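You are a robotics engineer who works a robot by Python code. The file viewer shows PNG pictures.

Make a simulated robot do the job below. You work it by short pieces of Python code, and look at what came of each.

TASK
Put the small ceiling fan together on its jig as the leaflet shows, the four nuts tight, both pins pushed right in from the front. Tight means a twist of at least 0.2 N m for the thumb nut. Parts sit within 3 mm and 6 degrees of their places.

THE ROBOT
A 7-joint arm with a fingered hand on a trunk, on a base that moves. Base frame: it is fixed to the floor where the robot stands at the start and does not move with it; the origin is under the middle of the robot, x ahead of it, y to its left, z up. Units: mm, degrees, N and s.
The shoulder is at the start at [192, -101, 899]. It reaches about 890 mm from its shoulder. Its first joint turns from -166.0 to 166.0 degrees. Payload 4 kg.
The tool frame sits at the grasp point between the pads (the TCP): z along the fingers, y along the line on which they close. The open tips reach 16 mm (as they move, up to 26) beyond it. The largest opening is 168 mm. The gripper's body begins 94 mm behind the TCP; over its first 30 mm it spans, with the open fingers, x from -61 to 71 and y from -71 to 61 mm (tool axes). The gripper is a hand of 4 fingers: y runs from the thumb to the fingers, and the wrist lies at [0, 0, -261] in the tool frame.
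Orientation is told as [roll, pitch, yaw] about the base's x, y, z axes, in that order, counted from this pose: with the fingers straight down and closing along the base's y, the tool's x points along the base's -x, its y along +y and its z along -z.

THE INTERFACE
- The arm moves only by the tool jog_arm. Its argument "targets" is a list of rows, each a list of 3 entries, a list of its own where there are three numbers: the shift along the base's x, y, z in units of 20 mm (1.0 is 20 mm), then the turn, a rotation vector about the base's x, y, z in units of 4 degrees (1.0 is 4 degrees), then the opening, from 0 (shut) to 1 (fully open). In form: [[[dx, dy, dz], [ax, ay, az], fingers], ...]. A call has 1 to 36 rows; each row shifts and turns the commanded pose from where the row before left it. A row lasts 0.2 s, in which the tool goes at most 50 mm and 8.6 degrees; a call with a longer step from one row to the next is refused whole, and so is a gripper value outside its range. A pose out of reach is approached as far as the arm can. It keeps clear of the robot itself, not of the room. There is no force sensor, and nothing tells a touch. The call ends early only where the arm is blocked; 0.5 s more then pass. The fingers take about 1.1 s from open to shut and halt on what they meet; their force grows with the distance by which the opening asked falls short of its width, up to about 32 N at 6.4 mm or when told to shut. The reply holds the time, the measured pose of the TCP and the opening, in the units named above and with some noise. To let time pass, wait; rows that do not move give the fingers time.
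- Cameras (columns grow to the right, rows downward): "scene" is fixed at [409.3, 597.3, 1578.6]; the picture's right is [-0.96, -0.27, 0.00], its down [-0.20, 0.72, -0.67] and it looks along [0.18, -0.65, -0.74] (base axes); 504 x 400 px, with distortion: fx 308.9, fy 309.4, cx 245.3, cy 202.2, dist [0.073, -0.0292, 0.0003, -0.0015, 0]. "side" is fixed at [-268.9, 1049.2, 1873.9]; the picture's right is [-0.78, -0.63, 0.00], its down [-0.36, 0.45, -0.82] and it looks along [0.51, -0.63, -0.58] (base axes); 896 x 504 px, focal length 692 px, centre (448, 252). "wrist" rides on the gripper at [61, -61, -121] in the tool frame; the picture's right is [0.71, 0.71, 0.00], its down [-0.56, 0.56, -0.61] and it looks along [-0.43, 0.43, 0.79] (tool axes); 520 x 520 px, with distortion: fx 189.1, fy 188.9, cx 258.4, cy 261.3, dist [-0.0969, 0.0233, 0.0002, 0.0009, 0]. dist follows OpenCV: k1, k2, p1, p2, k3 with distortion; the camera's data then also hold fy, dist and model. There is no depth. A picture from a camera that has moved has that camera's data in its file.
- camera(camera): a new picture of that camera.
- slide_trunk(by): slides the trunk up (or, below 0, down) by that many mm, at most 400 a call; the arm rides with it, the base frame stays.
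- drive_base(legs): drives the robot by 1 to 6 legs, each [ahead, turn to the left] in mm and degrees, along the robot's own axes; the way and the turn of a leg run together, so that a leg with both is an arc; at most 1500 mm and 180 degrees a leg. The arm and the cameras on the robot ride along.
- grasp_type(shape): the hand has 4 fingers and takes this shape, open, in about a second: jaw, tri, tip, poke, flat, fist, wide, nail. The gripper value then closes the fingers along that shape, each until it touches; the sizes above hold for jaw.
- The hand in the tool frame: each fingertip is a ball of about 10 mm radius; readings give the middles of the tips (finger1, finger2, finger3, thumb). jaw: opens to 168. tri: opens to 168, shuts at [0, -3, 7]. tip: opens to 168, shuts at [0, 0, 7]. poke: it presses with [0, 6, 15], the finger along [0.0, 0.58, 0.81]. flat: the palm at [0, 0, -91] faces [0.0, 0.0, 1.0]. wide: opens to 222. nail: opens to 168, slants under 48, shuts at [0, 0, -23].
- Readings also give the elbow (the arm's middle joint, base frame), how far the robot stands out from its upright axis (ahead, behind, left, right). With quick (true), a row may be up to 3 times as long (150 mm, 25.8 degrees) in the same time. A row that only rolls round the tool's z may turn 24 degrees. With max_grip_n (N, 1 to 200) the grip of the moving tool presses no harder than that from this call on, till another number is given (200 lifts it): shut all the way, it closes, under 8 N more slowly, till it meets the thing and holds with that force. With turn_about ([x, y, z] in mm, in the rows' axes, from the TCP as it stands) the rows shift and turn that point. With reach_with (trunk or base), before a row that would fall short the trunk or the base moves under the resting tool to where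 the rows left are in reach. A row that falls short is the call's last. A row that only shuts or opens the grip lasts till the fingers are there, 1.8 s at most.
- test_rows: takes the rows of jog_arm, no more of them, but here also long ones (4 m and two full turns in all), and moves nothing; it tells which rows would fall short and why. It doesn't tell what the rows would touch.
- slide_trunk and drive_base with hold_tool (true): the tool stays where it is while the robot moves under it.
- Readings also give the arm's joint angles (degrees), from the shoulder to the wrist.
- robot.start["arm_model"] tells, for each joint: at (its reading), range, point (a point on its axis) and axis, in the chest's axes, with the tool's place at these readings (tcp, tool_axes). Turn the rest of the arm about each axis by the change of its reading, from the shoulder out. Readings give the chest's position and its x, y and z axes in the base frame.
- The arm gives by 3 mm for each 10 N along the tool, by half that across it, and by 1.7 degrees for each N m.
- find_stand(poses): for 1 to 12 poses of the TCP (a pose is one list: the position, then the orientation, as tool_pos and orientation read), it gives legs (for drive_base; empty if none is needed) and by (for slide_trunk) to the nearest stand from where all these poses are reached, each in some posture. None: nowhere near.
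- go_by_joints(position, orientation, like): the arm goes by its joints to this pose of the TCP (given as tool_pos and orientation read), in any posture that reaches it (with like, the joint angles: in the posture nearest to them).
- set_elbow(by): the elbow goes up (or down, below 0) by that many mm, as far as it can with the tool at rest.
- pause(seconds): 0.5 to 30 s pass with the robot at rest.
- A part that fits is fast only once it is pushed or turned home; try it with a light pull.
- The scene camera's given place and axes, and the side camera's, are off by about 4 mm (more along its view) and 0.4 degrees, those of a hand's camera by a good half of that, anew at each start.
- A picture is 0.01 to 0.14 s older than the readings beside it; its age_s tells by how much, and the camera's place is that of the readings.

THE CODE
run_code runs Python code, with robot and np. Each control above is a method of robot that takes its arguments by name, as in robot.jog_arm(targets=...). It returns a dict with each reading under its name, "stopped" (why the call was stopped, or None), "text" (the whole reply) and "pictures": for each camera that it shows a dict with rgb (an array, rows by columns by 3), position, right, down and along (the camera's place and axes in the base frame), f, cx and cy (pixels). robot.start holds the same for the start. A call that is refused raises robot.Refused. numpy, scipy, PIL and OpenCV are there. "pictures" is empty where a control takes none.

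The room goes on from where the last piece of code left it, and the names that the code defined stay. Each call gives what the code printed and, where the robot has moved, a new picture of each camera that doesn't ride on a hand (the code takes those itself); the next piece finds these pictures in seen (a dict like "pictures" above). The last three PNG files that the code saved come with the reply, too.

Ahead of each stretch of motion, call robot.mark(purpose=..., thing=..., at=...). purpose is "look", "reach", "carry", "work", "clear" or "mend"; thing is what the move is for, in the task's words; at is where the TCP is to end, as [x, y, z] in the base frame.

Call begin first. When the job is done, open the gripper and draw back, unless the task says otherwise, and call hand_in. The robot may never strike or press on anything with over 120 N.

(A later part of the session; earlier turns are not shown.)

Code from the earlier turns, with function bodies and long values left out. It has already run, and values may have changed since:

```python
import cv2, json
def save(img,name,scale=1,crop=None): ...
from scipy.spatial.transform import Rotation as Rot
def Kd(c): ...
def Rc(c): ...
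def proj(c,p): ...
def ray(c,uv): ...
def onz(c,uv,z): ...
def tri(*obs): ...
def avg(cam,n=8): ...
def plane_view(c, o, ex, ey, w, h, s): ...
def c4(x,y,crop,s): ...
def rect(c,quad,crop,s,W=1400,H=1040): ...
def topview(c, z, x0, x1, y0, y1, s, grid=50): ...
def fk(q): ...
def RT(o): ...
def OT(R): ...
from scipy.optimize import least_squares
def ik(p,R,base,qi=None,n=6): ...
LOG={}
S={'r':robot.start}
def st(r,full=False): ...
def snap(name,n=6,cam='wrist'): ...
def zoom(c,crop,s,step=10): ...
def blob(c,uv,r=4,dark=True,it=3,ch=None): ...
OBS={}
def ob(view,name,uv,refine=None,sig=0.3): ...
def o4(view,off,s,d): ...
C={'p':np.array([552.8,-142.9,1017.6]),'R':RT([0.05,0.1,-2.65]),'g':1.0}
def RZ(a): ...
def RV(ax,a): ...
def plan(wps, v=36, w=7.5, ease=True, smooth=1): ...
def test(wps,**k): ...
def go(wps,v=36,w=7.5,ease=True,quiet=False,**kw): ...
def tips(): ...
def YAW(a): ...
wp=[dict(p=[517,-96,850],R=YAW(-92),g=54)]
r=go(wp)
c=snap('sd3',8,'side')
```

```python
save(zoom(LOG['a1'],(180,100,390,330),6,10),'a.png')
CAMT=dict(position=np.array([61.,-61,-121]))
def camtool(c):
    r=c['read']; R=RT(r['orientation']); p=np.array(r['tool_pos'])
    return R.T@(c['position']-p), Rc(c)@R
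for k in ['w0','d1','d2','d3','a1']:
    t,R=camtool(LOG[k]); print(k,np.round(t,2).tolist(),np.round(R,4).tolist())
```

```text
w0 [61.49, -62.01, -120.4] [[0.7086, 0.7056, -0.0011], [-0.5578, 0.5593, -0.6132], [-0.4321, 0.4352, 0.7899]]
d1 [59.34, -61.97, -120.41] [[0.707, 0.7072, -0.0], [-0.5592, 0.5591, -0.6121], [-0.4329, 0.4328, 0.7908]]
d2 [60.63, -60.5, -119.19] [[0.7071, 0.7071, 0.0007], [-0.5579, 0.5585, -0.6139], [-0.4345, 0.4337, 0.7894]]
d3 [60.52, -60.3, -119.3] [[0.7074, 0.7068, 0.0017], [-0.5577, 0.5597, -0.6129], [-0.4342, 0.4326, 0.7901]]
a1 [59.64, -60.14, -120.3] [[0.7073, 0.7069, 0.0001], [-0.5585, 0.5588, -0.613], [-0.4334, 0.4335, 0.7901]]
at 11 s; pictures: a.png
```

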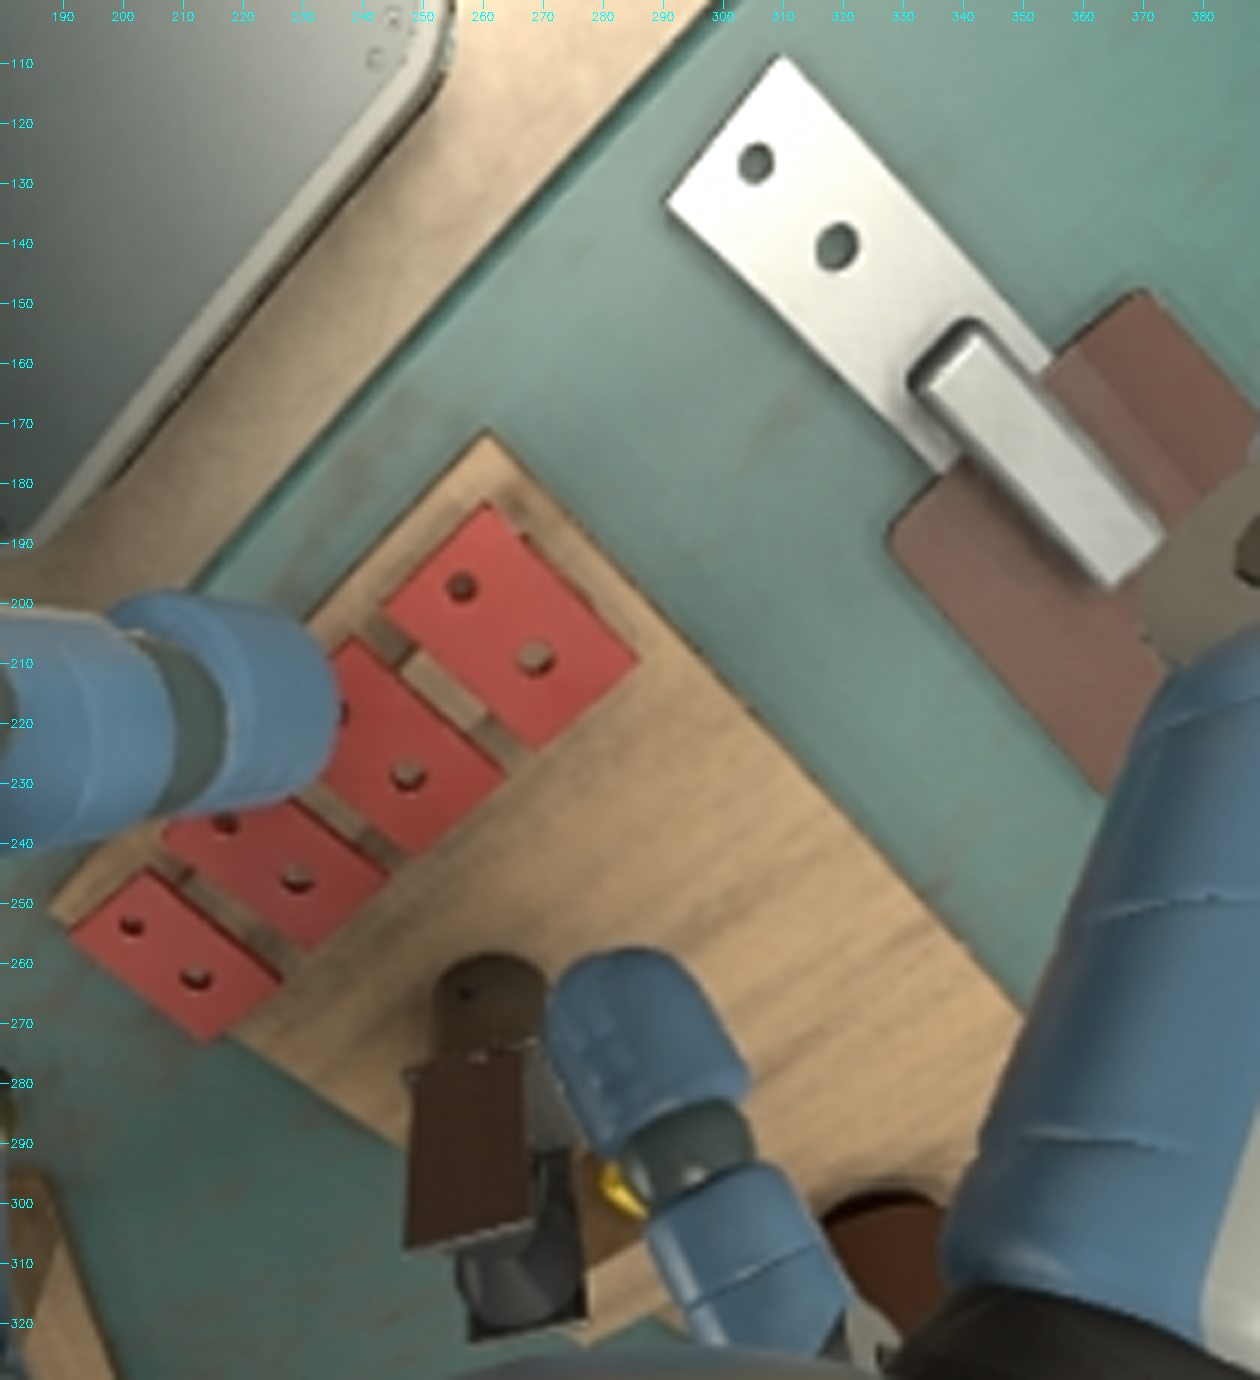

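```python
for k in ['d2','d3']: print(LOG[k]['position'].tolist(),LOG[k]['along'].tolist(),LOG[k]['right'].tolist())
o4('a1',(180,100),6,{'b1s':(756,162,5),'b1l':(837,246,5.5),'p4s':(461,587),'p4l':(535,659),'p3l':(408,776),'p2l':(297,879),'p2s':(226,824),'p1l':(196,977),'p1s':(132,925),'board1':(487,427),'board0':(46,908),'p1c1':(68,936),'p1c2':(148,870),'p1c3':(280,983),'p1c4':(205,1047),'shNR':(405,1249),'shNL':(534,1222),'shFR':(469,1341),'shFL':(588,1320),'b1c1':(783,52),'b1c2':(664,203),'p4c1':(381,609),'p4c2':(486,500),'p4c3':(641,659),'p4c4':(536,753)})
o4('d2',(180,100),7,{'p4l':(741,586),'p3l':(652,490),'b1c1':(1046,697),'b1c2':(985,641),'p4c1':(787,474),'p4c2':(852,547),'p4c3':(737,658),'p4c4':(670,596)})
o4('w0',(0,30),4,{'b1c1':(798,640),'b1c2':(754,604)})
HE=np.zeros(6)
def corr(c,he,dv=None):
    R=Rc(c); d=dict(c)
    R2=Rot.from_rotvec(np.radians(he[3:])).as_matrix()@R; p=c['position']+R.T@he[:3]
    if dv is not None:
        R2=R2@Rot.from_rotvec(np.radians(dv[3:])).as_matrix().T; p=p+dv[:3]
    d['position']=p; d['right'],d['down'],d['along']=R2; return d
PT={}; DV={}
def BA(sp=0.3,sr=0.05,verbose=True,skip=()):
    global HE
    names=[n for n,d in OBS.items() if len(d)>1 and n not in skip]
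    views=sorted({v for n in names for v in OBS[n]})
    X=[PT[n] if n in PT else tri(*[(LOG[v],uv) for v,(uv,s) in OBS[n].items()])[0] for n in names]
    x0=np.r_[HE,np.zeros(6*len(views)),np.ravel(X)]
    idx={v:[(i,OBS[n][v]) for i,n in enumerate(names) if v in OBS[n]] for v in views}
    def f(x):
        he=x[:6]; dv=x[6:6+6*len(views)].reshape(-1,6); X=x[6+6*len(views):].reshape(-1,3)
        res=[he[:3]/2.5,he[3:]/0.25,(dv[:,:3]/sp).ravel(),(dv[:,3:]/sr).ravel()]
        for j,v in enumerate(views):
            c=corr(LOG[v],he,dv[j]); ii=[i for i,o in idx[v]]
            res.append(((proj(c,X[ii])-np.array([o[0] for i,o in idx[v]]))/np.array([o[1] for i,o in idx[v]])[:,None]).ravel())
        return np.concatenate(res)
    s=least_squares(f,x0,loss='soft_l1',f_scale=1.5)
    HE=s.x[:6]; cov=np.linalg.inv(s.jac.T@s.jac)
    for j,v in enumerate(views): DV[v]=s.x[6+6*j:12+6*j]
    for i,n in enumerate(names): PT[n]=s.x[6+6*len(views)+3*i:][:3]
    if verbose:
        print('HE',np.round(HE,2).tolist(),'sd',np.round(np.sqrt(np.diag(cov)[:6]),2).tolist(),'rms',np.sqrt(np.mean(s.fun**2)))
        for v in views: print(v,np.round(DV[v],2).tolist())
    return names
def cam(v): return corr(LOG[v],HE,DV.get(v))
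def show(names):
    for n in names: print(n,PT[n],{v:round(float(np.linalg.norm(proj(cam(v),PT[n])[0]-uv)),1) for v,(uv,s) in OBS[n].items()})
show(BA())
```

```text
[489.7, -200.29999999999998, 1137.0] [0.4523, 0.4136, -0.7902] [-0.6743, 0.7384, 0.0005]
[489.7, -200.70000000000002, 1136.8999999999999] [0.4527999999999999, 0.41319999999999996, -0.7902] [-0.6734, 0.7393, 0.0007]
HE [2.51, 1.59, 1.21, 0.24, -0.06, -0.09] sd [0.76, 1.82, 2.22, 0.14, 0.11, 0.09] rms 0.525002690685694
a1 [-0.04, -0.03, -0.68, 0.01, 0.02, 0.01]
d1 [0.09, 0.05, 0.1, 0.02, -0.03, -0.01]
d2 [-0.23, 0.05, 0.13, 0.01, 0.04, -0.01]
w0 [0.16, -0.07, 0.16, -0.01, -0.06, -0.0]
nutD [ 507.7 -286.   761.6] {'d1': 0.1, 'w0': 0.5, 'd2': 0.3}
p4s [508.8 -87.7 759.7] {'d1': 0.0, 'd2': 0.0, 'a1': 0.0}
p3s [ 507.7 -123.7  759.7] {'d1': 0.1, 'd2': 0.1}
b1s [498.5  -4.1 744.1] {'d1': 0.2, 'w0': 0.2, 'd2': 0.1, 'a1': 0.1}
b1l [518.4  -2.3 744.4] {'d1': 0.0, 'w0': 0.1, 'd2': 0.1, 'a1': 0.0}
post1a [ 514.9 -330.8  810.3] {'d1': 0.5, 'd2': 0.4}
post1b [ 539.8 -306.2  812.4] {'d1': 0.2, 'd2': 0.1}
post1c [ 555.9 -322.7  814.3] {'d1': 0.5, 'd2': 0.3}
post1d [ 530.5 -347.   813.1] {'d1': 0.0, 'd2': 0.0}
board1 [495.3 -65.8 746.3] {'d1': 0.7, 'd2': 0.4, 'a1': 0.4}
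sNL [ 641.  -441.3  825.9] {'d1': 0.0, 'd2': 0.0}
sFL [ 744.  -445.1  824.7] {'d1': 0.8, 'd2': 0.3}
gNL [ 654.5 -455.2  819.3] {'d1': 0.0, 'd2': 0.0}
gFL [ 729.6 -458.4  817.3] {'d1': 0.2, 'd2': 0.1}
p1s [ 506.2 -196.4  760. ] {'w0': 0.1, 'd2': 0.0, 'a1': 0.3}
p1l [ 526.  -198.9  759.8] {'w0': 0.2, 'd2': 0.2, 'a1': 0.3}
p2s [ 506.6 -159.7  759.5] {'w0': 0.0, 'd2': 0.0, 'a1': 0.1}
p2l [ 526.3 -160.2  760.2] {'w0': 0.2, 'd2': 0.1, 'a1': 0.1}
b2l [521.7 122.2 744. ] {'w0': 0.0, 'd2': 0.0}
board0 [ 490.7 -215.9  747. ] {'w0': 0.1, 'd2': 0.1, 'a1': 0.2}
pinL [ 639.9 -164.8  778.7] {'w0': 0.0, 'd2': 0.0}
can [ 838.1 -124.7  823.4] {'w0': 0.4, 'd2': 0.4}
p1c1 [ 496.4 -208.2  760. ] {'w0': 0.5, 'd2': 0.2, 'a1': 0.4}
p1c2 [ 501.3 -181.2  758.6] {'w0': 0.3, 'd2': 0.4, 'a1': 0.5}
p1c3 [ 541.8 -186.7  758.9] {'w0': 0.3, 'd2': 0.1, 'a1': 0.3}
p1c4 [ 538.5 -214.   760.9] {'w0': 0.8, 'd2': 0.1, 'a1': 0.6}
shNR [ 568.9 -166.7  834.3] {'d2': 0.3, 'w0': 1.0, 'a1': 0.7}
shNL [ 579.4 -145.   834.8] {'d2': 0.6, 'w0': 0.3, 'a1': 0.6}
shFR [ 598.  -180.7  834.2] {'d2': 0.2, 'w0': 0.7, 'a1': 0.6}
shFL [ 608.9 -159.2  834.3] {'d2': 0.8, 'w0': 0.5, 'a1': 0.7}
p4l [528.9 -88.4 759.8] {'a1': 0.0, 'd2': 0.0}
p3l [ 527.6 -124.4  759.8] {'a1': 0.0, 'd2': 0.0}
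b1c1 [489.5   8.9 744.1] {'a1': 0.2, 'd2': 0.2, 'w0': 0.2}
b1c2 [491.9 -18.6 741.6] {'a1': 0.3, 'd2': 0.4, 'w0': 0.6}
p4c1 [ 500.4 -101.   760. ] {'a1': 0.0, 'd2': 0.1}
p4c2 [501.3 -73.2 758.4] {'a1': 0.2, 'd2': 0.3}
p4c3 [543.8 -74.3 760. ] {'a1': 0.1, 'd2': 0.1}
p4c4 [ 543.  -101.9  761.7] {'a1': 0.3, 'd2': 0.6}
at 11 s; pictures: none, as the robot has not moved
```

```python
# nominal camera in the tool frame
_R=np.array([[.70711,.70711,0],[-.5586,.5586,-.6131],[-.43353,.43353,.7900]])
TN=dict(LOG['a1']); TN['position']=np.array([60.6,-60.6,-120.5]); TN['right'],TN['down'],TN['along']=_R
def tcam(c=None):
    d=corr(TN,HE)
    if c is not None: d['rgb']=c['rgb']
    return d
def toolpose(v):
    c=cam(v); t=tcam(); R=Rc(c).T@Rc(t); return c['position']-R@t['position'],R
def draw(im,c,pts,crop,s,col=(0,255,0),closed=True):
    uv=(proj(c,pts)-np.array(crop[:2])+.5)*s-.5
    cv2.polylines(im,[np.round(uv*16).astype(np.int32)],closed,col,1,cv2.LINE_AA,4)
def circ(p,r,n=(0,0,1),k=48):
    n=np.array(n,float); n/=np.linalg.norm(n); a=np.cross(n,[1,0,0] if abs(n[0])<.9 else [0,1,0]); a/=np.linalg.norm(a); b=np.cross(n,a)
    t=np.linspace(0,2*np.pi,k,endpoint=False); return np.array(p,float)+r*(np.cos(t)[:,None]*a+np.sin(t)[:,None]*b)
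ims=[]
for v in ['a1','d2']:
    t=tcam(LOG[v]); crop=(100,120,410,330); im=zoom(t,crop,3,20)
    for p in LOG[v]['read']['fingertips']:
        draw(im,t,circ(p,10,np.array(p)-t['position']),crop,3); draw(im,t,circ(p,.5,np.array(p)-t['position']),crop,3)
    ims.append(im)
save(np.vstack(ims),'a.png')
def onplane(c,uv,p0,n):
    v=ray(c,uv)[0]; n=np.array(n,float); return c['position']+v*((np.array(p0)-c['position'])@n)/(v@n)
t=tcam()
for x in (9,12): print('knuckle',onplane(t,(162,206),(x,0,0),(1,0,0)),'open',onplane(t,(132.5,195),(x,0,0),(1,0,0)))
g2=cv2.cvtColor(LOG['d2']['rgb'],cv2.COLOR_RGB2GRAY).astype(np.float32); g3=cv2.cvtColor(LOG['d3']['rgb'],cv2.COLOR_RGB2GRAY).astype(np.float32)
for n in ['p1s','p4s','b1s','nutD']:
    uv=OBS[n]['d2'][0]; print(n,np.round(blob(LOG['d3'],uv,3)-blob(LOG['d2'],uv,3),2).tolist(),np.round(proj(LOG['d3'],PT[n])-proj(LOG['d2'],PT[n]),2).tolist())
```

```text
knuckle [  9.  -66.  -41.2] open [  9.  -76.6 -47.7]
knuckle [ 12.  -65.5 -45.8] open [ 12.  -75.5 -51.9]
p1s [0.13, 0.14] [[0.15, 0.18]]
p4s [0.18, 0.09] [[0.18, 0.1]]
b1s [0.19, 0.06] [[0.19, 0.05]]
nutD [0.11, 0.2] [[0.12, 0.27]]
at 11 s; pictures: a.png
```

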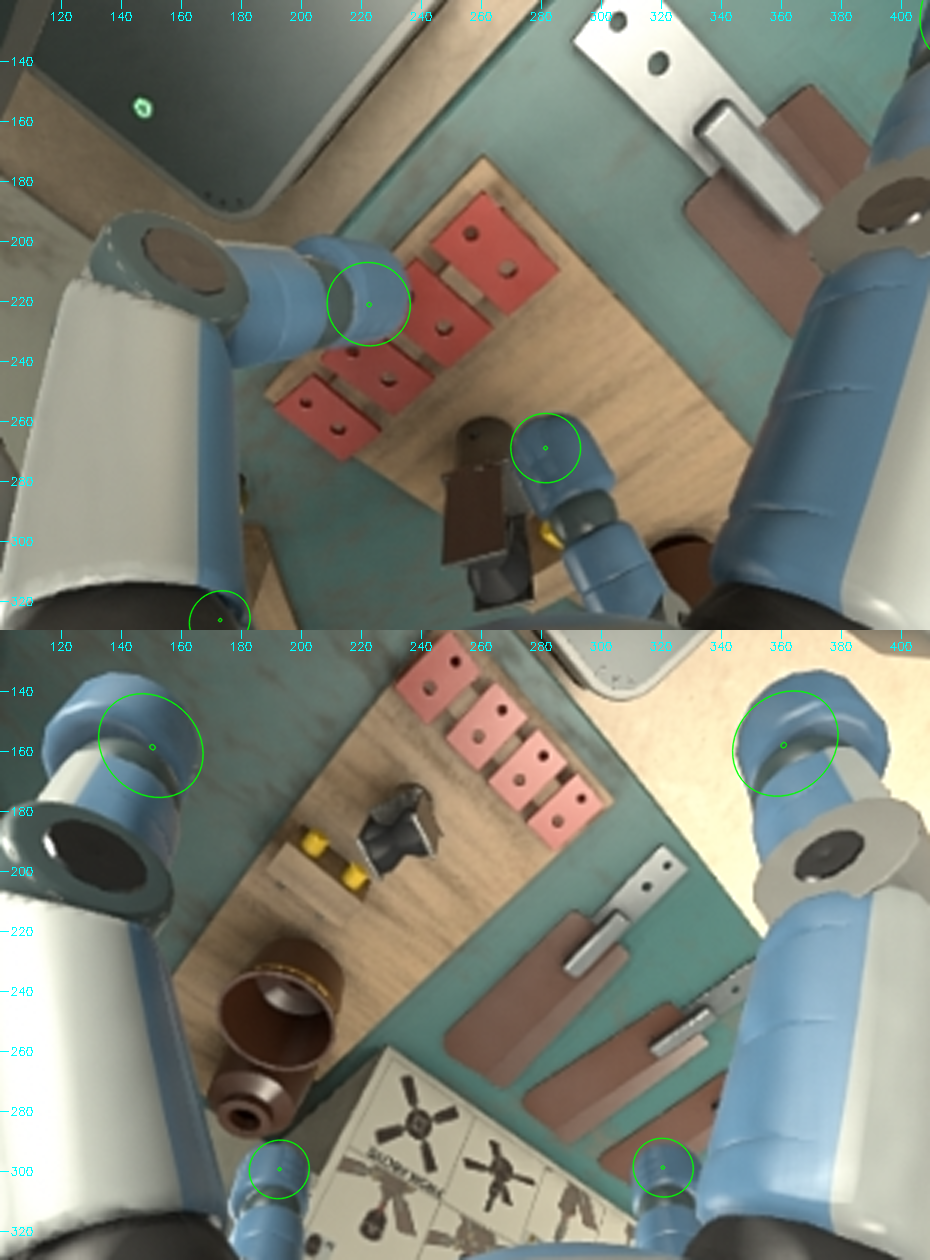

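```python
def nowpose():
    c=robot.camera(camera='wrist')['pictures']['wrist']
    R=Rc(c).T@Rc(TN); return c['position']-R@TN['position'],R
def perr():
    p,R=nowpose(); return p-C['p'],np.degrees(Rot.from_matrix(R@C['R'].T).as_rotvec())
BA(0.15,0.02)
def padpose(k):
    s,l=PT['p%ds'%k],PT['p%dl'%k]; u=(l-s); u[2]=0; u/=np.linalg.norm(u)
    return (s+l)/2+3*u, np.degrees(np.arctan2(u[1],u[0]))
for k in (1,2,3,4): print(k,padpose(k))
e,er=perr(); print(e,er)
pc,pa=padpose(4)
tg=np.array([pc[0],pc[1],pc[2]+4.0])
go([dict(p=tg+[0,0,35]-e,R=YAW(-90+pa)),dict(p=tg-e,v=18)])
print(nowpose()[0],tg); tips()
c=snap('a2'); save(zoom(c,(160,150,360,350),5,10),'a.png')
```

```text
HE [2.89, 1.35, 1.09, 0.29, 0.01, -0.07] sd [0.56, 1.76, 2.17, 0.13, 0.07, 0.06] rms 0.579769628955533
a1 [-0.04, 0.01, -0.25, 0.01, 0.01, 0.0]
d1 [0.09, 0.01, 0.05, 0.0, -0.01, -0.01]
d2 [-0.22, -0.01, 0.02, -0.0, 0.02, -0.0]
w0 [0.13, -0.0, 0.1, -0.0, -0.03, 0.0]
1 (array([ 519.2, -198.2,  759.8]), np.float64(-7.230477619103711))
2 (array([ 519.6, -160.3,  759.7]), np.float64(-1.44460261468352))
3 (array([ 520.9, -124.3,  759.3]), np.float64(-2.5867498119192316))
4 (array([522.1, -88.3, 759.2]), np.float64(-2.0058446073340823))
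[-0.9 -0.3 -1.1] [ 0.   0.1 -0.1]
t 12.3 pos [521.5, -86.1, 764.1] ori [0.3, 0.2, -91.9] err [-1.5  1.9 -0.3] [ 0.2 -0.3  0.1] w 55.8 q [22.5, -77.1, 0.3, 145.4, 0.1, 34.0, 53.8] cz 980.2
[521.6 -87.2 765.2] [522.1 -88.3 763.2]
tips [[123.6, 0.2, -11.9], [0.5, 34.9, 6.2], [-123.3, -0.1, -11.9], [-0.3, -36.3, 6.4]]
at 12 s; pictures: scene, side, a.png
```

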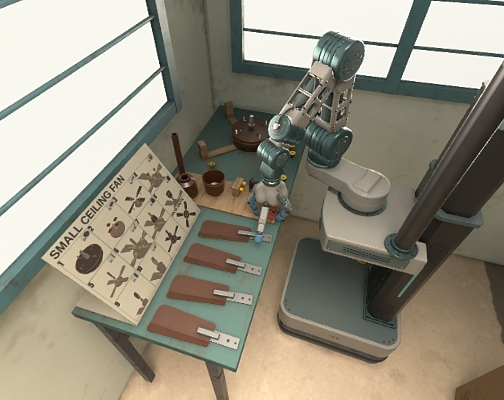

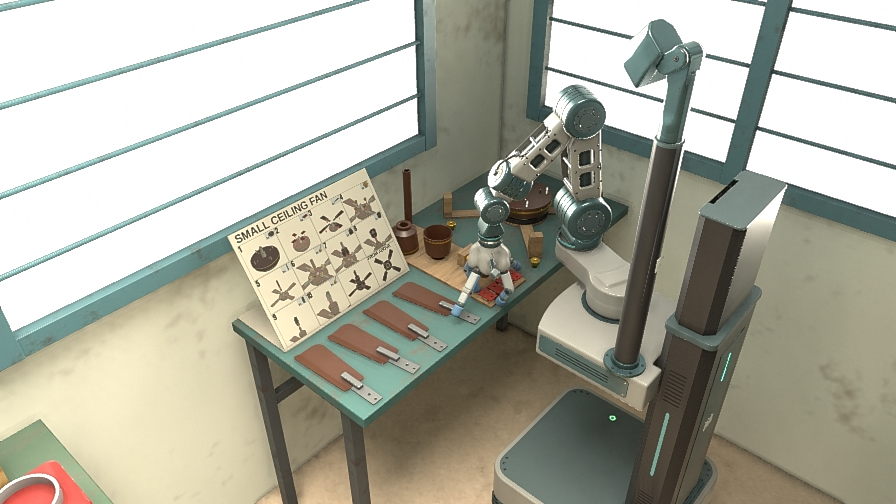

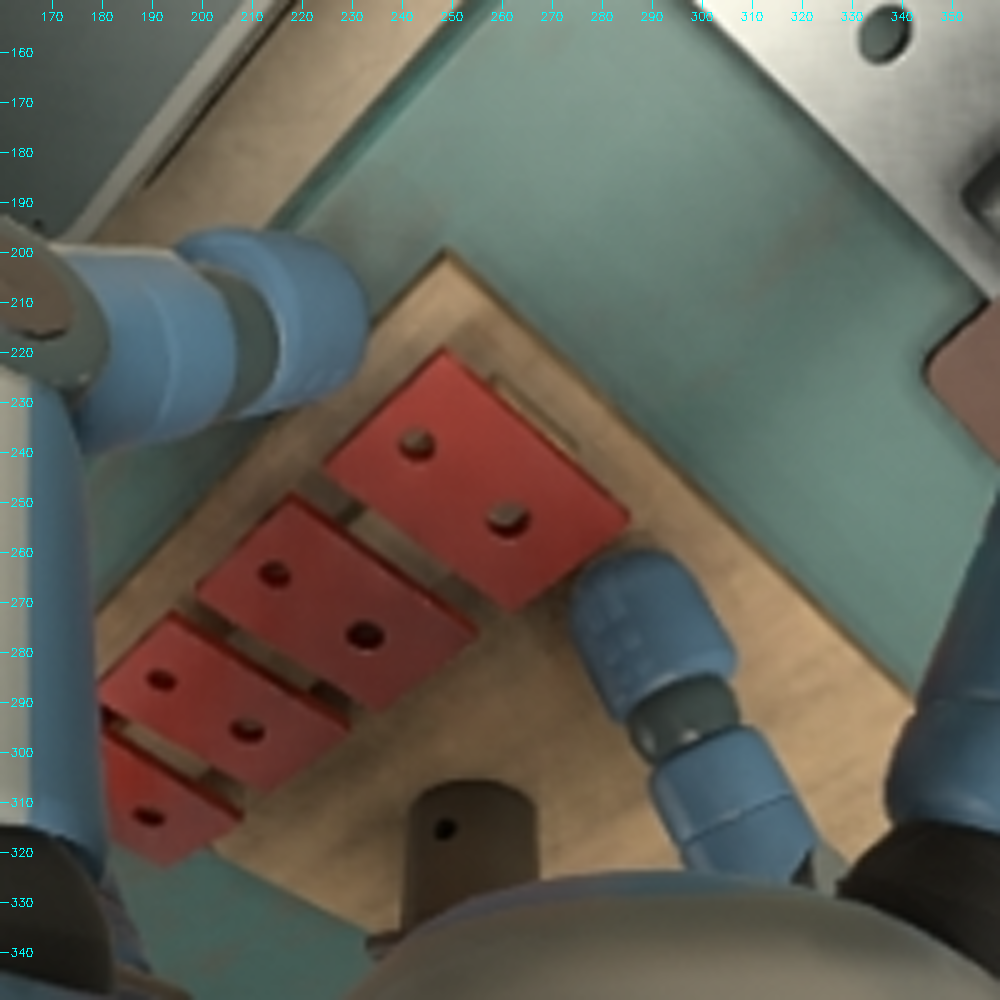

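```python
o4('a2',(160,150),5,{'p4s':(417,443),'p4l':(508,520),'p3s':(275,574),'p3l':(366,635),'p2s':(161,680),'p2l':(248,730),'p1l':(149,816),'board1':(447,247),'p4c1':(323,466),'p4c2':(443,347),'p4c3':(631,518),'p4c4':(511,615),'b1l':(884,34,7)})
names=BA(0.15,0.02)
show([n for n in names if 'a2' in OBS[n]])
p,R=toolpose('a2'); pc,pa=padpose(4); print(p,pc,pa,R.T@(pc-p))
```

```text
HE [2.26, 1.59, 0.85, 0.27, -0.06, -0.12] sd [0.5, 1.73, 2.13, 0.11, 0.07, 0.06] rms 0.5895223745887985
a1 [0.08, 0.05, -0.14, 0.01, -0.0, 0.0]
a2 [-0.13, -0.06, -0.12, -0.0, 0.01, -0.0]
d1 [0.08, 0.02, 0.05, 0.01, -0.01, -0.01]
d2 [-0.27, 0.03, 0.03, 0.0, 0.03, 0.0]
w0 [0.17, -0.05, 0.17, -0.01, -0.05, 0.0]
p4s [509.  -87.9 759.9] {'d1': 0.1, 'd2': 0.0, 'a1': 0.1, 'a2': 0.1}
p3s [ 507.8 -124.1  760.3] {'d1': 0.2, 'd2': 0.1, 'a2': 0.1}
b1l [518.7  -2.2 744.5] {'d1': 0.1, 'w0': 0.2, 'd2': 0.2, 'a1': 0.1, 'a2': 0.3}
board1 [495.2 -65.7 745.7] {'d1': 0.9, 'd2': 0.5, 'a1': 0.2, 'a2': 0.3}
p1l [ 525.9 -198.9  761.1] {'w0': 0.2, 'd2': 0.3, 'a1': 0.4, 'a2': 0.2}
p2s [ 506.5 -159.9  760.5] {'w0': 0.2, 'd2': 0.2, 'a1': 0.1, 'a2': 0.4}
p2l [ 526.3 -160.4  760.9] {'w0': 0.0, 'd2': 0.1, 'a1': 0.1, 'a2': 0.1}
p4l [529.1 -88.6 760.7] {'a1': 0.2, 'd2': 0.1, 'a2': 0.1}
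p3l [ 527.9 -124.6  760.5] {'a1': 0.2, 'd2': 0.1, 'a2': 0.2}
p4c1 [ 500.8 -101.2  760. ] {'a1': 0.2, 'd2': 0.1, 'a2': 0.2}
p4c2 [501.6 -73.3 758.9] {'a1': 0.1, 'd2': 0.3, 'a2': 0.1}
p4c3 [543.8 -74.7 760.6] {'a1': 0.2, 'd2': 0.0, 'a2': 0.1}
p4c4 [ 543.  -102.3  762.2] {'a1': 0.2, 'd2': 0.7, 'a2': 0.1}
[521.5 -87.3 765. ] [522.  -88.3 760.3] -1.9385702691810573 [-1.   0.6  4.7]
at 12 s; pictures: none, as the robot has not moved
```

```python
e,er=perr()
tg=np.array([522.4,-88.2,764.7])
go([dict(g=63,n=1),dict(p=tg-e,R=YAW(-90-2-28.5))],ease=False)
print(nowpose()[0]); tips()
c=snap('a3'); save(zoom(c,(160,150,360,350),5,10),'a.png')
```

```text
t 14.0 pos [523.7, -85.6, 765.4] ori [0.7, 0.5, -120.2] err [-0.1  3.4  1.5] [ 0.1 -0.9  0.3] w 65.2 q [33.9, -89.7, 5.8, 137.6, 0.7, 36.1, 82.9] cz 977.2
[523.7 -86.7 765.2]
tips [[123.6, 0.2, -11.9], [0.2, 45.5, 8.2], [-123.3, -0.1, -11.9], [-0.3, -40.2, 6.5]]
at 14 s; pictures: scene, side, a.png
```

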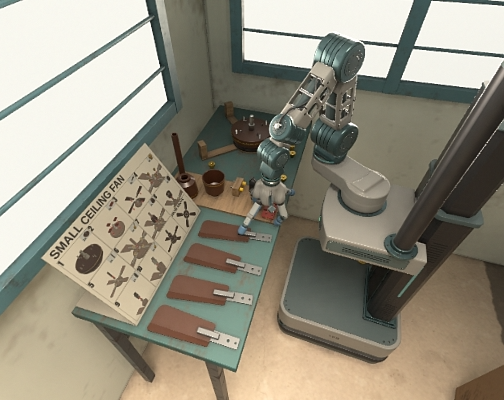

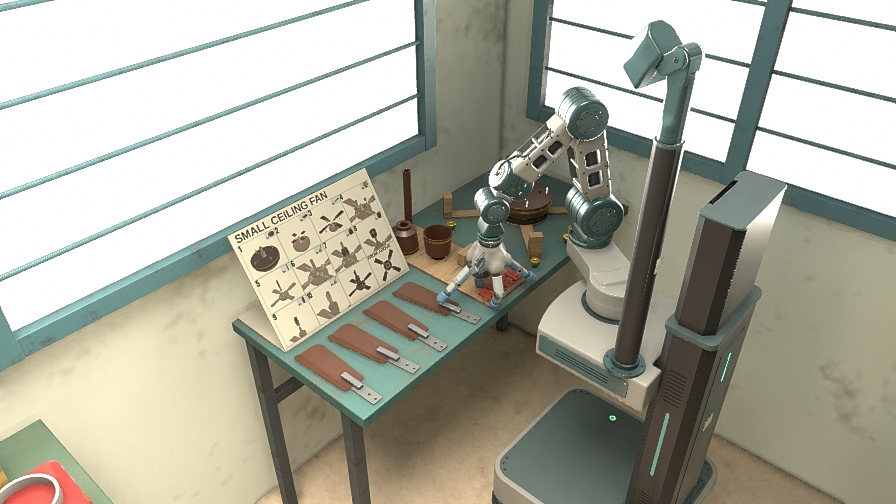

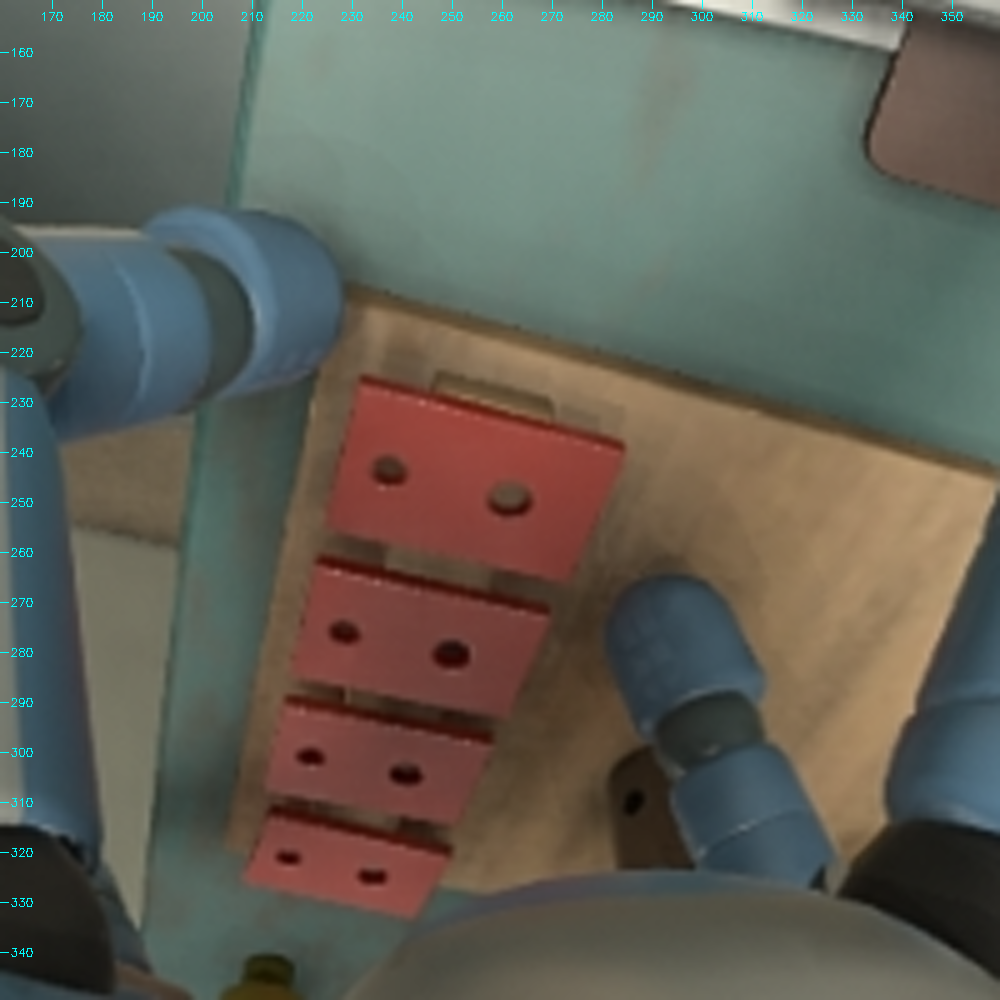

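```python
go([dict(d=[-0.6,-0.8,1.2],g=59)],ease=False)
print(nowpose()[0],perr()); tips()
```

```text
t 14.8 pos [521.9, -87.6, 764.1] ori [0.1, 0.1, -120.3] err [-1.3  2.2 -1. ] [ 0.  -0.1  0.2] w 55.0 q [34.1, -89.1, 6.2, 137.7, 0.0, 36.1, 82.7] cz 977.1
[522.6 -88.7 764.4] (array([-0.6,  1. , -0.7]), array([-0.1, -0.1,  0.2]))
tips [[120.9, -0.7, -10.0], [-0.1, 30.8, 4.6], [-121.7, -0.4, -10.1], [0.0, -33.5, 5.6]]
at 15 s; pictures: scene, side
```

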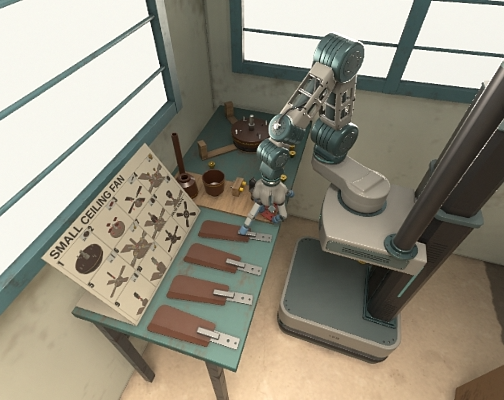

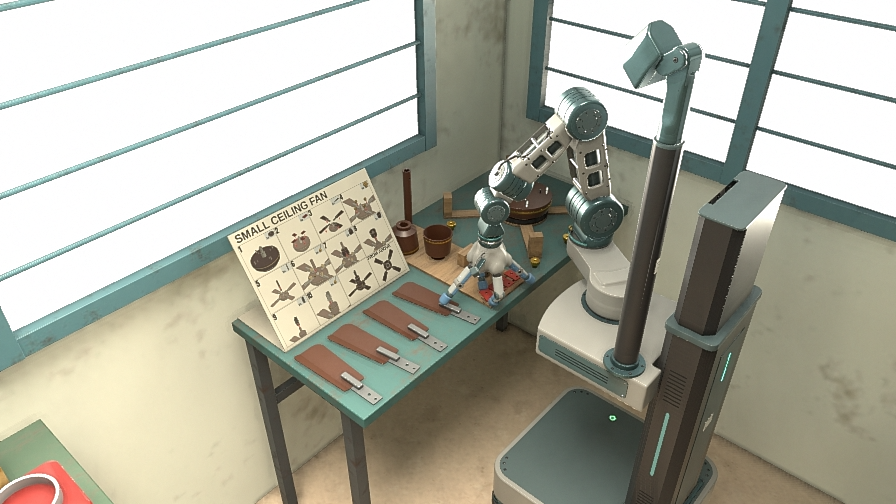

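```python
c=snap('a4'); save(zoom(c,(160,150,360,350),5,10),'a.png')
```

```text
at 15 s; pictures: a.png
```

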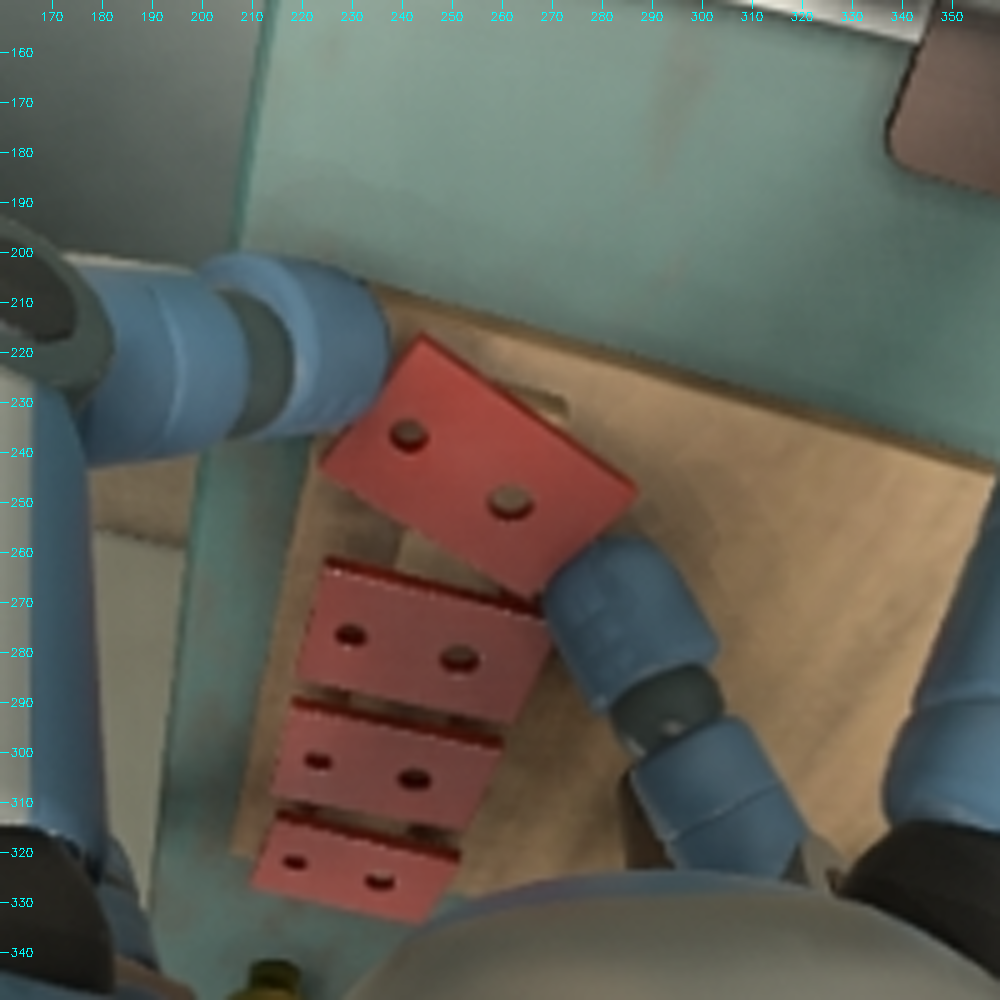

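```python
def padfit(v,uvs,uvl,z=760.3):
    c=cam(v); s=onz(c,uvs,z); l=onz(c,uvl,z); u=(l-s); d=np.linalg.norm(u); u/=d
    return (s+l)/2+3*u,np.degrees(np.arctan2(u[1],u[0])),d
print(padfit('a4',c4(408,435,(160,150),5),c4(511,502,(160,150),5)))
print(padfit('a4',c4(351,635,(160,150),5),c4(460,659,(160,150),5)),padpose(3))
r=robot.pause(seconds=0.5); st(r,True)
```

```text
(array([521.7, -87. , 760.3]), np.float64(-23.59364667134719), np.float64(20.17663867777265))
(array([ 521.2, -125.6,  760.3]), np.float64(-2.498717360875005), np.float64(20.37870547152099)) (array([ 520.8, -124.4,  760.4]), np.float64(-1.4341291370664928))
t 15.3 pos [521.7, -87.2, 764.7] ori [0.2, 0.1, -120.3] w 60.1 q [34.0, -89.3, 5.9, 137.6, 0.0, 36.4, 82.8] stopped None
tips [[124.1, -1.1, -12.7], [0.8, 39.4, 5.7], [-123.9, -0.6, -12.0], [0.1, -40.6, 6.5]] base [168.5, -192.3, -2.7] chest [168.8, -194.8, 977.2]
at 15 s; pictures: scene, side
```

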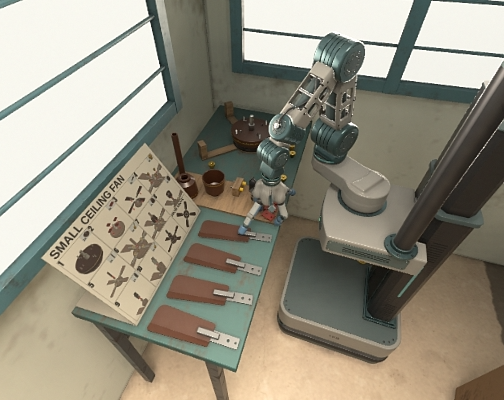

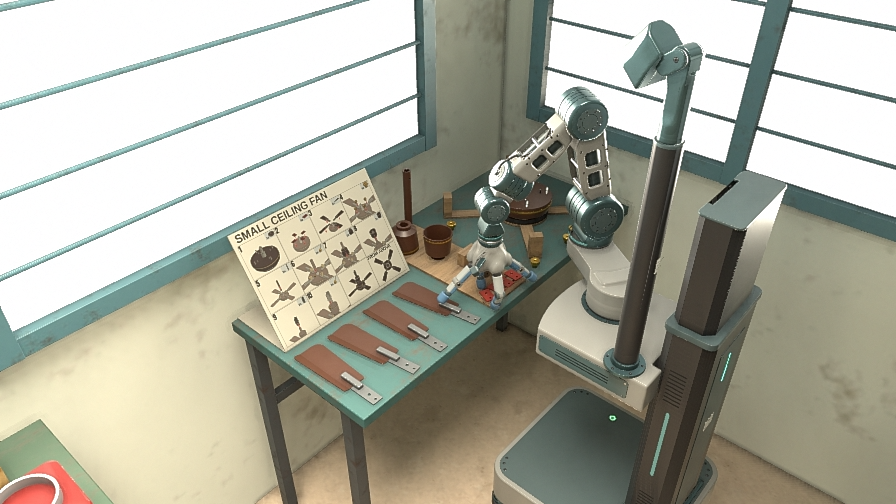

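```python
for i in range(2):
    r=robot.pause(seconds=0.5); st(r); tips(); print(nowpose()[0])
c=snap('a5'); save(zoom(c,(160,150,360,350),5,10),'a.png')
```

```text
t 15.8 pos [521.6, -87.1, 764.9] ori [0.2, 0.1, -120.3] w 58.9 q [34.0, -89.3, 5.8, 137.6, 0.1, 36.4, 82.9] stopped None
tips [[124.1, -1.1, -12.7], [0.4, 38.9, 6.8], [-123.9, -0.6, -12.0], [0.7, -38.9, 7.3]]
[520.9 -88.8 766.4]
t 16.3 pos [521.7, -87.2, 764.9] ori [0.2, 0.2, -120.3] w 58.9 q [34.0, -89.3, 5.8, 137.6, 0.2, 36.4, 82.9] stopped None
tips [[124.1, -1.1, -12.7], [0.4, 38.9, 6.8], [-123.9, -0.6, -12.0], [0.7, -38.9, 7.3]]
[520.9 -88.8 766.4]
at 16 s; pictures: scene, side, a.png
```

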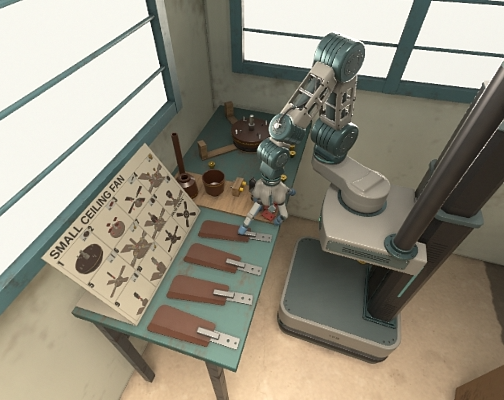

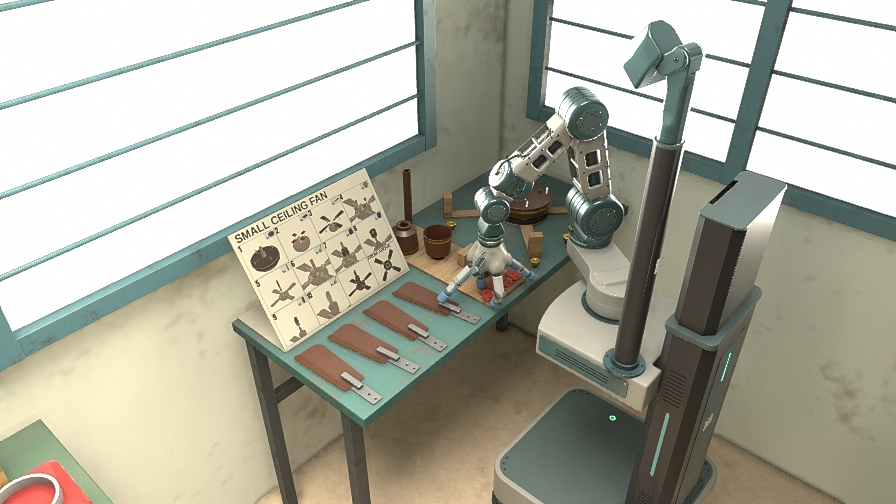

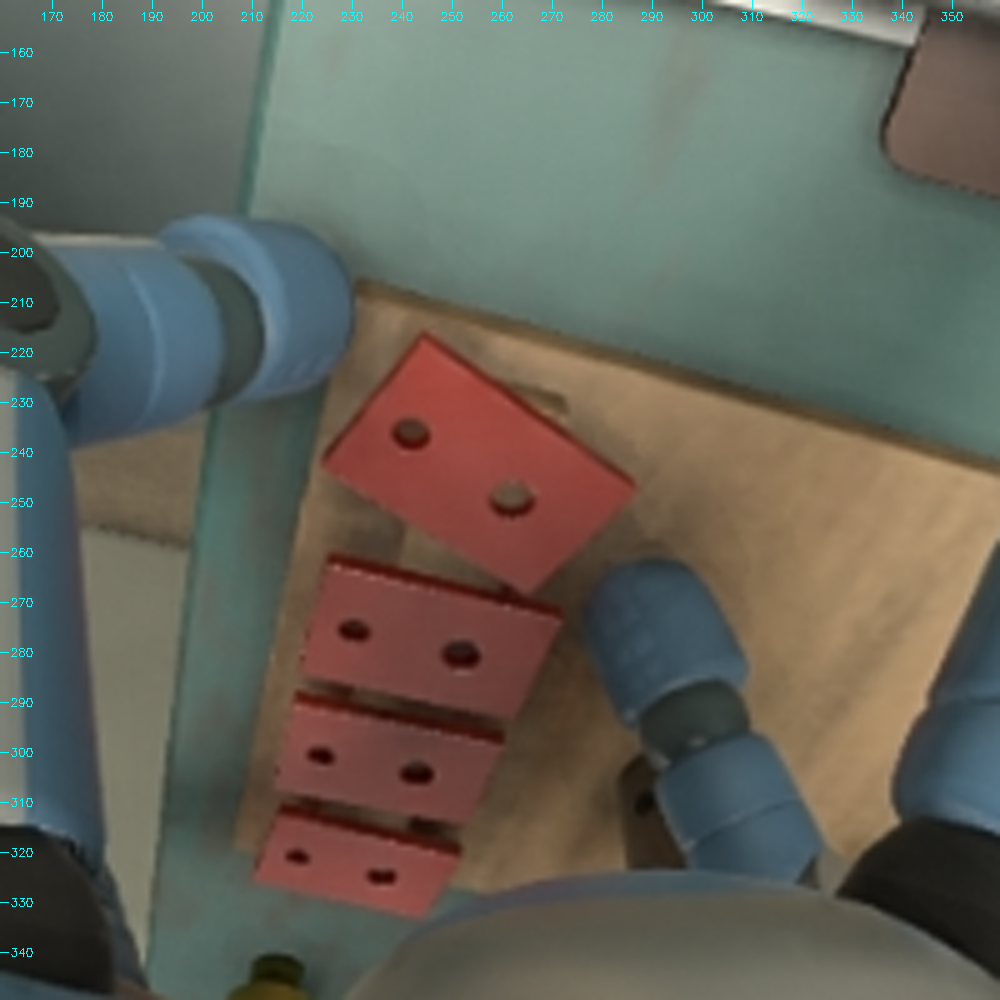

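```python
o4('a3',(160,150),5,{'p4s':(389,470),'p4l':(510,498),'p3s':(344,632),'p3l':(451,654),'p2s':(311,756),'p2l':(405,774),'p1s':(289,857),'p1l':(372,876)})
o4('a5',(160,150),5,{'p3s':(354,630),'p3l':(462,654),'p2s':(320,755),'p2l':(416,773),'p1s':(297,857),'p1l':(381,876)})
BA(0.6,0.05)
pc,pa,d=padfit('a5',c4(411,433,(160,150),5),c4(512,497,(160,150),5),PT['p3l'][2]); p,R=toolpose('a5'); print(pc,pa,d,p,C['p'])
robot.mark(purpose='reach',thing='red pad',at=[521.5,-86,765])
dd=pc+[0,0,5.0]-p; print(dd)
go([dict(d=dd,R=YAW(-90+pa+32)),dict(n=2)],ease=False); tips()
c=snap('a6'); save(zoom(c,(160,150,360,350),5,10),'a.png')
```

```text
HE [1.99, 1.65, 1.09, 0.23, -0.12, -0.12] sd [0.77, 1.79, 2.2, 0.13, 0.12, 0.1] rms 0.47618077861093017
a1 [0.07, -0.05, -0.75, 0.0, 0.01, 0.02]
a2 [-0.24, -0.22, -0.43, -0.0, 0.01, -0.0]
a3 [-0.43, -0.52, 0.5, -0.01, 0.0, -0.01]
a5 [0.55, 0.6, -0.78, 0.02, -0.01, 0.01]
d1 [0.19, 0.26, 0.34, 0.02, -0.02, -0.01]
d2 [-0.6, 0.27, 0.45, 0.01, 0.02, -0.0]
w0 [0.44, -0.3, 0.44, -0.0, -0.04, -0.01]
[520.8 -86.  760.9] -22.799133688379772 19.612608427318666 [521.5 -88.2 765.6] [523.2 -89.8 765.1]
[-0.7  2.2  0.3]
t 18.3 pos [521.9, -86.3, 765.4] ori [0.1, -0.2, -81.0] err [-0.5  1.3 -0. ] [-0.2 -0.1 -0.2] w 59.3 q [33.0, -88.6, 5.6, 137.8, 0.2, 36.6, 43.8] cz 977.1
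tips [[124.1, -1.1, -12.7], [0.4, 38.9, 6.8], [-123.9, -0.6, -12.0], [0.7, -38.9, 7.3]]
at 18 s; pictures: scene, side, a.png
```

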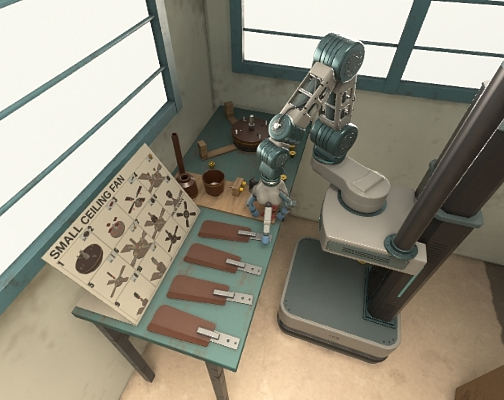

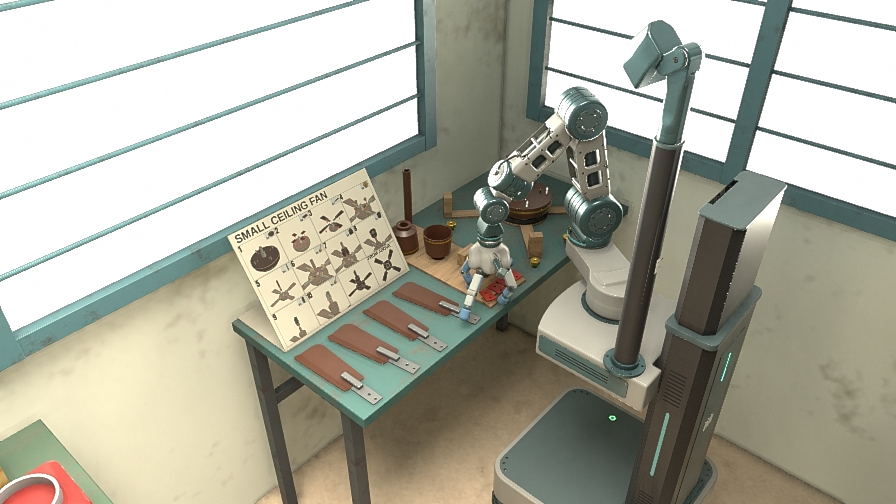

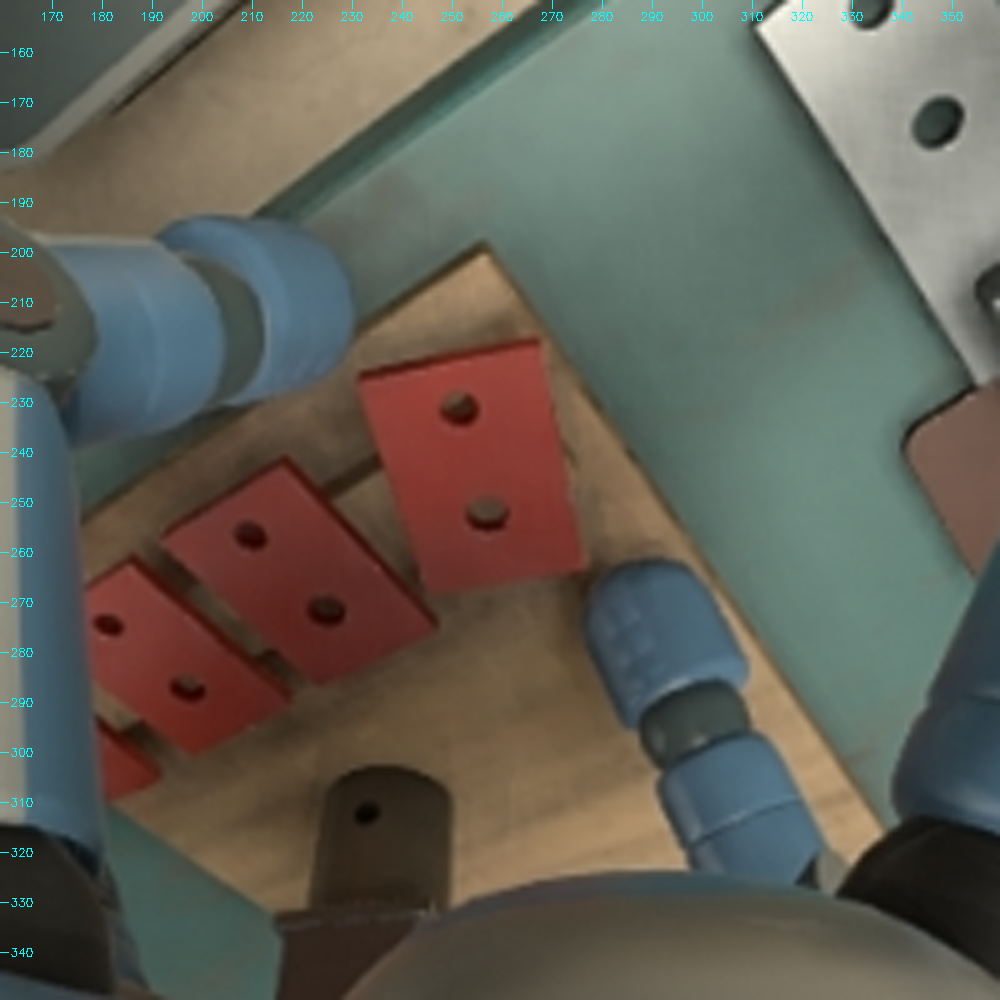

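```python
o4('a6',(160,150),5,{'p3s':(250,535),'p3l':(327,610),'p2s':(109,625),'p2l':(188,688),'b1l':(938,122,7.5),'board1':(487,240)})
BA(0.6,0.05)
pc,pa,d=padfit('a6',c4(459,408,(160,150),5),c4(488,513,(160,150),5),PT['p3l'][2]); p,R=toolpose('a6'); print(pc,pa,d,p,C['p'])
for sx,sy in [(-1,-1),(1,1)]:
    print(R.T@(pc+RZ(pa)@np.array([21*sx,14*sy,0])-p))
```

```text
HE [1.84, 1.57, 1.09, 0.24, -0.15, -0.13] sd [0.75, 1.77, 2.19, 0.12, 0.12, 0.1] rms 0.47260269509842906
a1 [0.12, 0.04, -0.66, 0.0, 0.01, 0.02]
a2 [-0.16, -0.11, -0.28, 0.0, 0.0, 0.0]
a3 [-0.34, -0.54, 0.56, -0.02, 0.0, -0.0]
a5 [0.65, 0.55, -0.73, 0.02, -0.01, 0.01]
a6 [-0.34, -0.27, -0.33, -0.0, 0.01, -0.01]
d1 [0.2, 0.3, 0.33, 0.02, -0.02, -0.01]
d2 [-0.58, 0.35, 0.49, 0.01, 0.02, -0.0]
w0 [0.5, -0.3, 0.53, -0.01, -0.04, -0.01]
[520.7 -86.2 761. ] -23.524774280391977 19.896432875504495 [522.1 -86.9 766.2] [522.4 -87.6 765.4]
[  0.4 -26.5   5.1]
[ 1.4 24.   5.2]
at 18 s; pictures: none, as the robot has not moved
```

```python
go([dict(d=[-1.0,0.3,0],g=0)],ease=False,max_grip_n=5); tips()
go([dict(n=2)],ease=False); tips()
c=snap('a7'); save(zoom(c,(160,150,360,350),5,10),'a.png')
```

```text
t 19.1 pos [521.7, -84.3, 764.4] ori [0.2, -0.1, -81.0] err [ 0.3  3.  -1. ] [-0.1 -0.2 -0.2] w 46.6 q [32.9, -88.7, 5.5, 137.9, 0.2, 36.6, 44.0] cz 977.2
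tips [[124.1, -1.1, -12.7], [0.3, 34.7, 6.8], [-123.9, -0.6, -12.0], [-0.5, -32.7, 6.6]]
t 20.0 pos [520.7, -85.7, 764.6] ori [0.1, -0.2, -80.9] err [-0.7  1.6 -0.8] [-0.2 -0.1 -0.1] w 49.4 q [32.9, -88.7, 5.7, 137.9, 0.1, 36.5, 43.9] cz 977.2
tips [[107.3, -0.1, 0.3], [-0.2, 35.4, 6.5], [-107.3, 0.1, 0.6], [-0.3, -31.3, 5.4]]
at 20 s; pictures: scene, side, a.png
```

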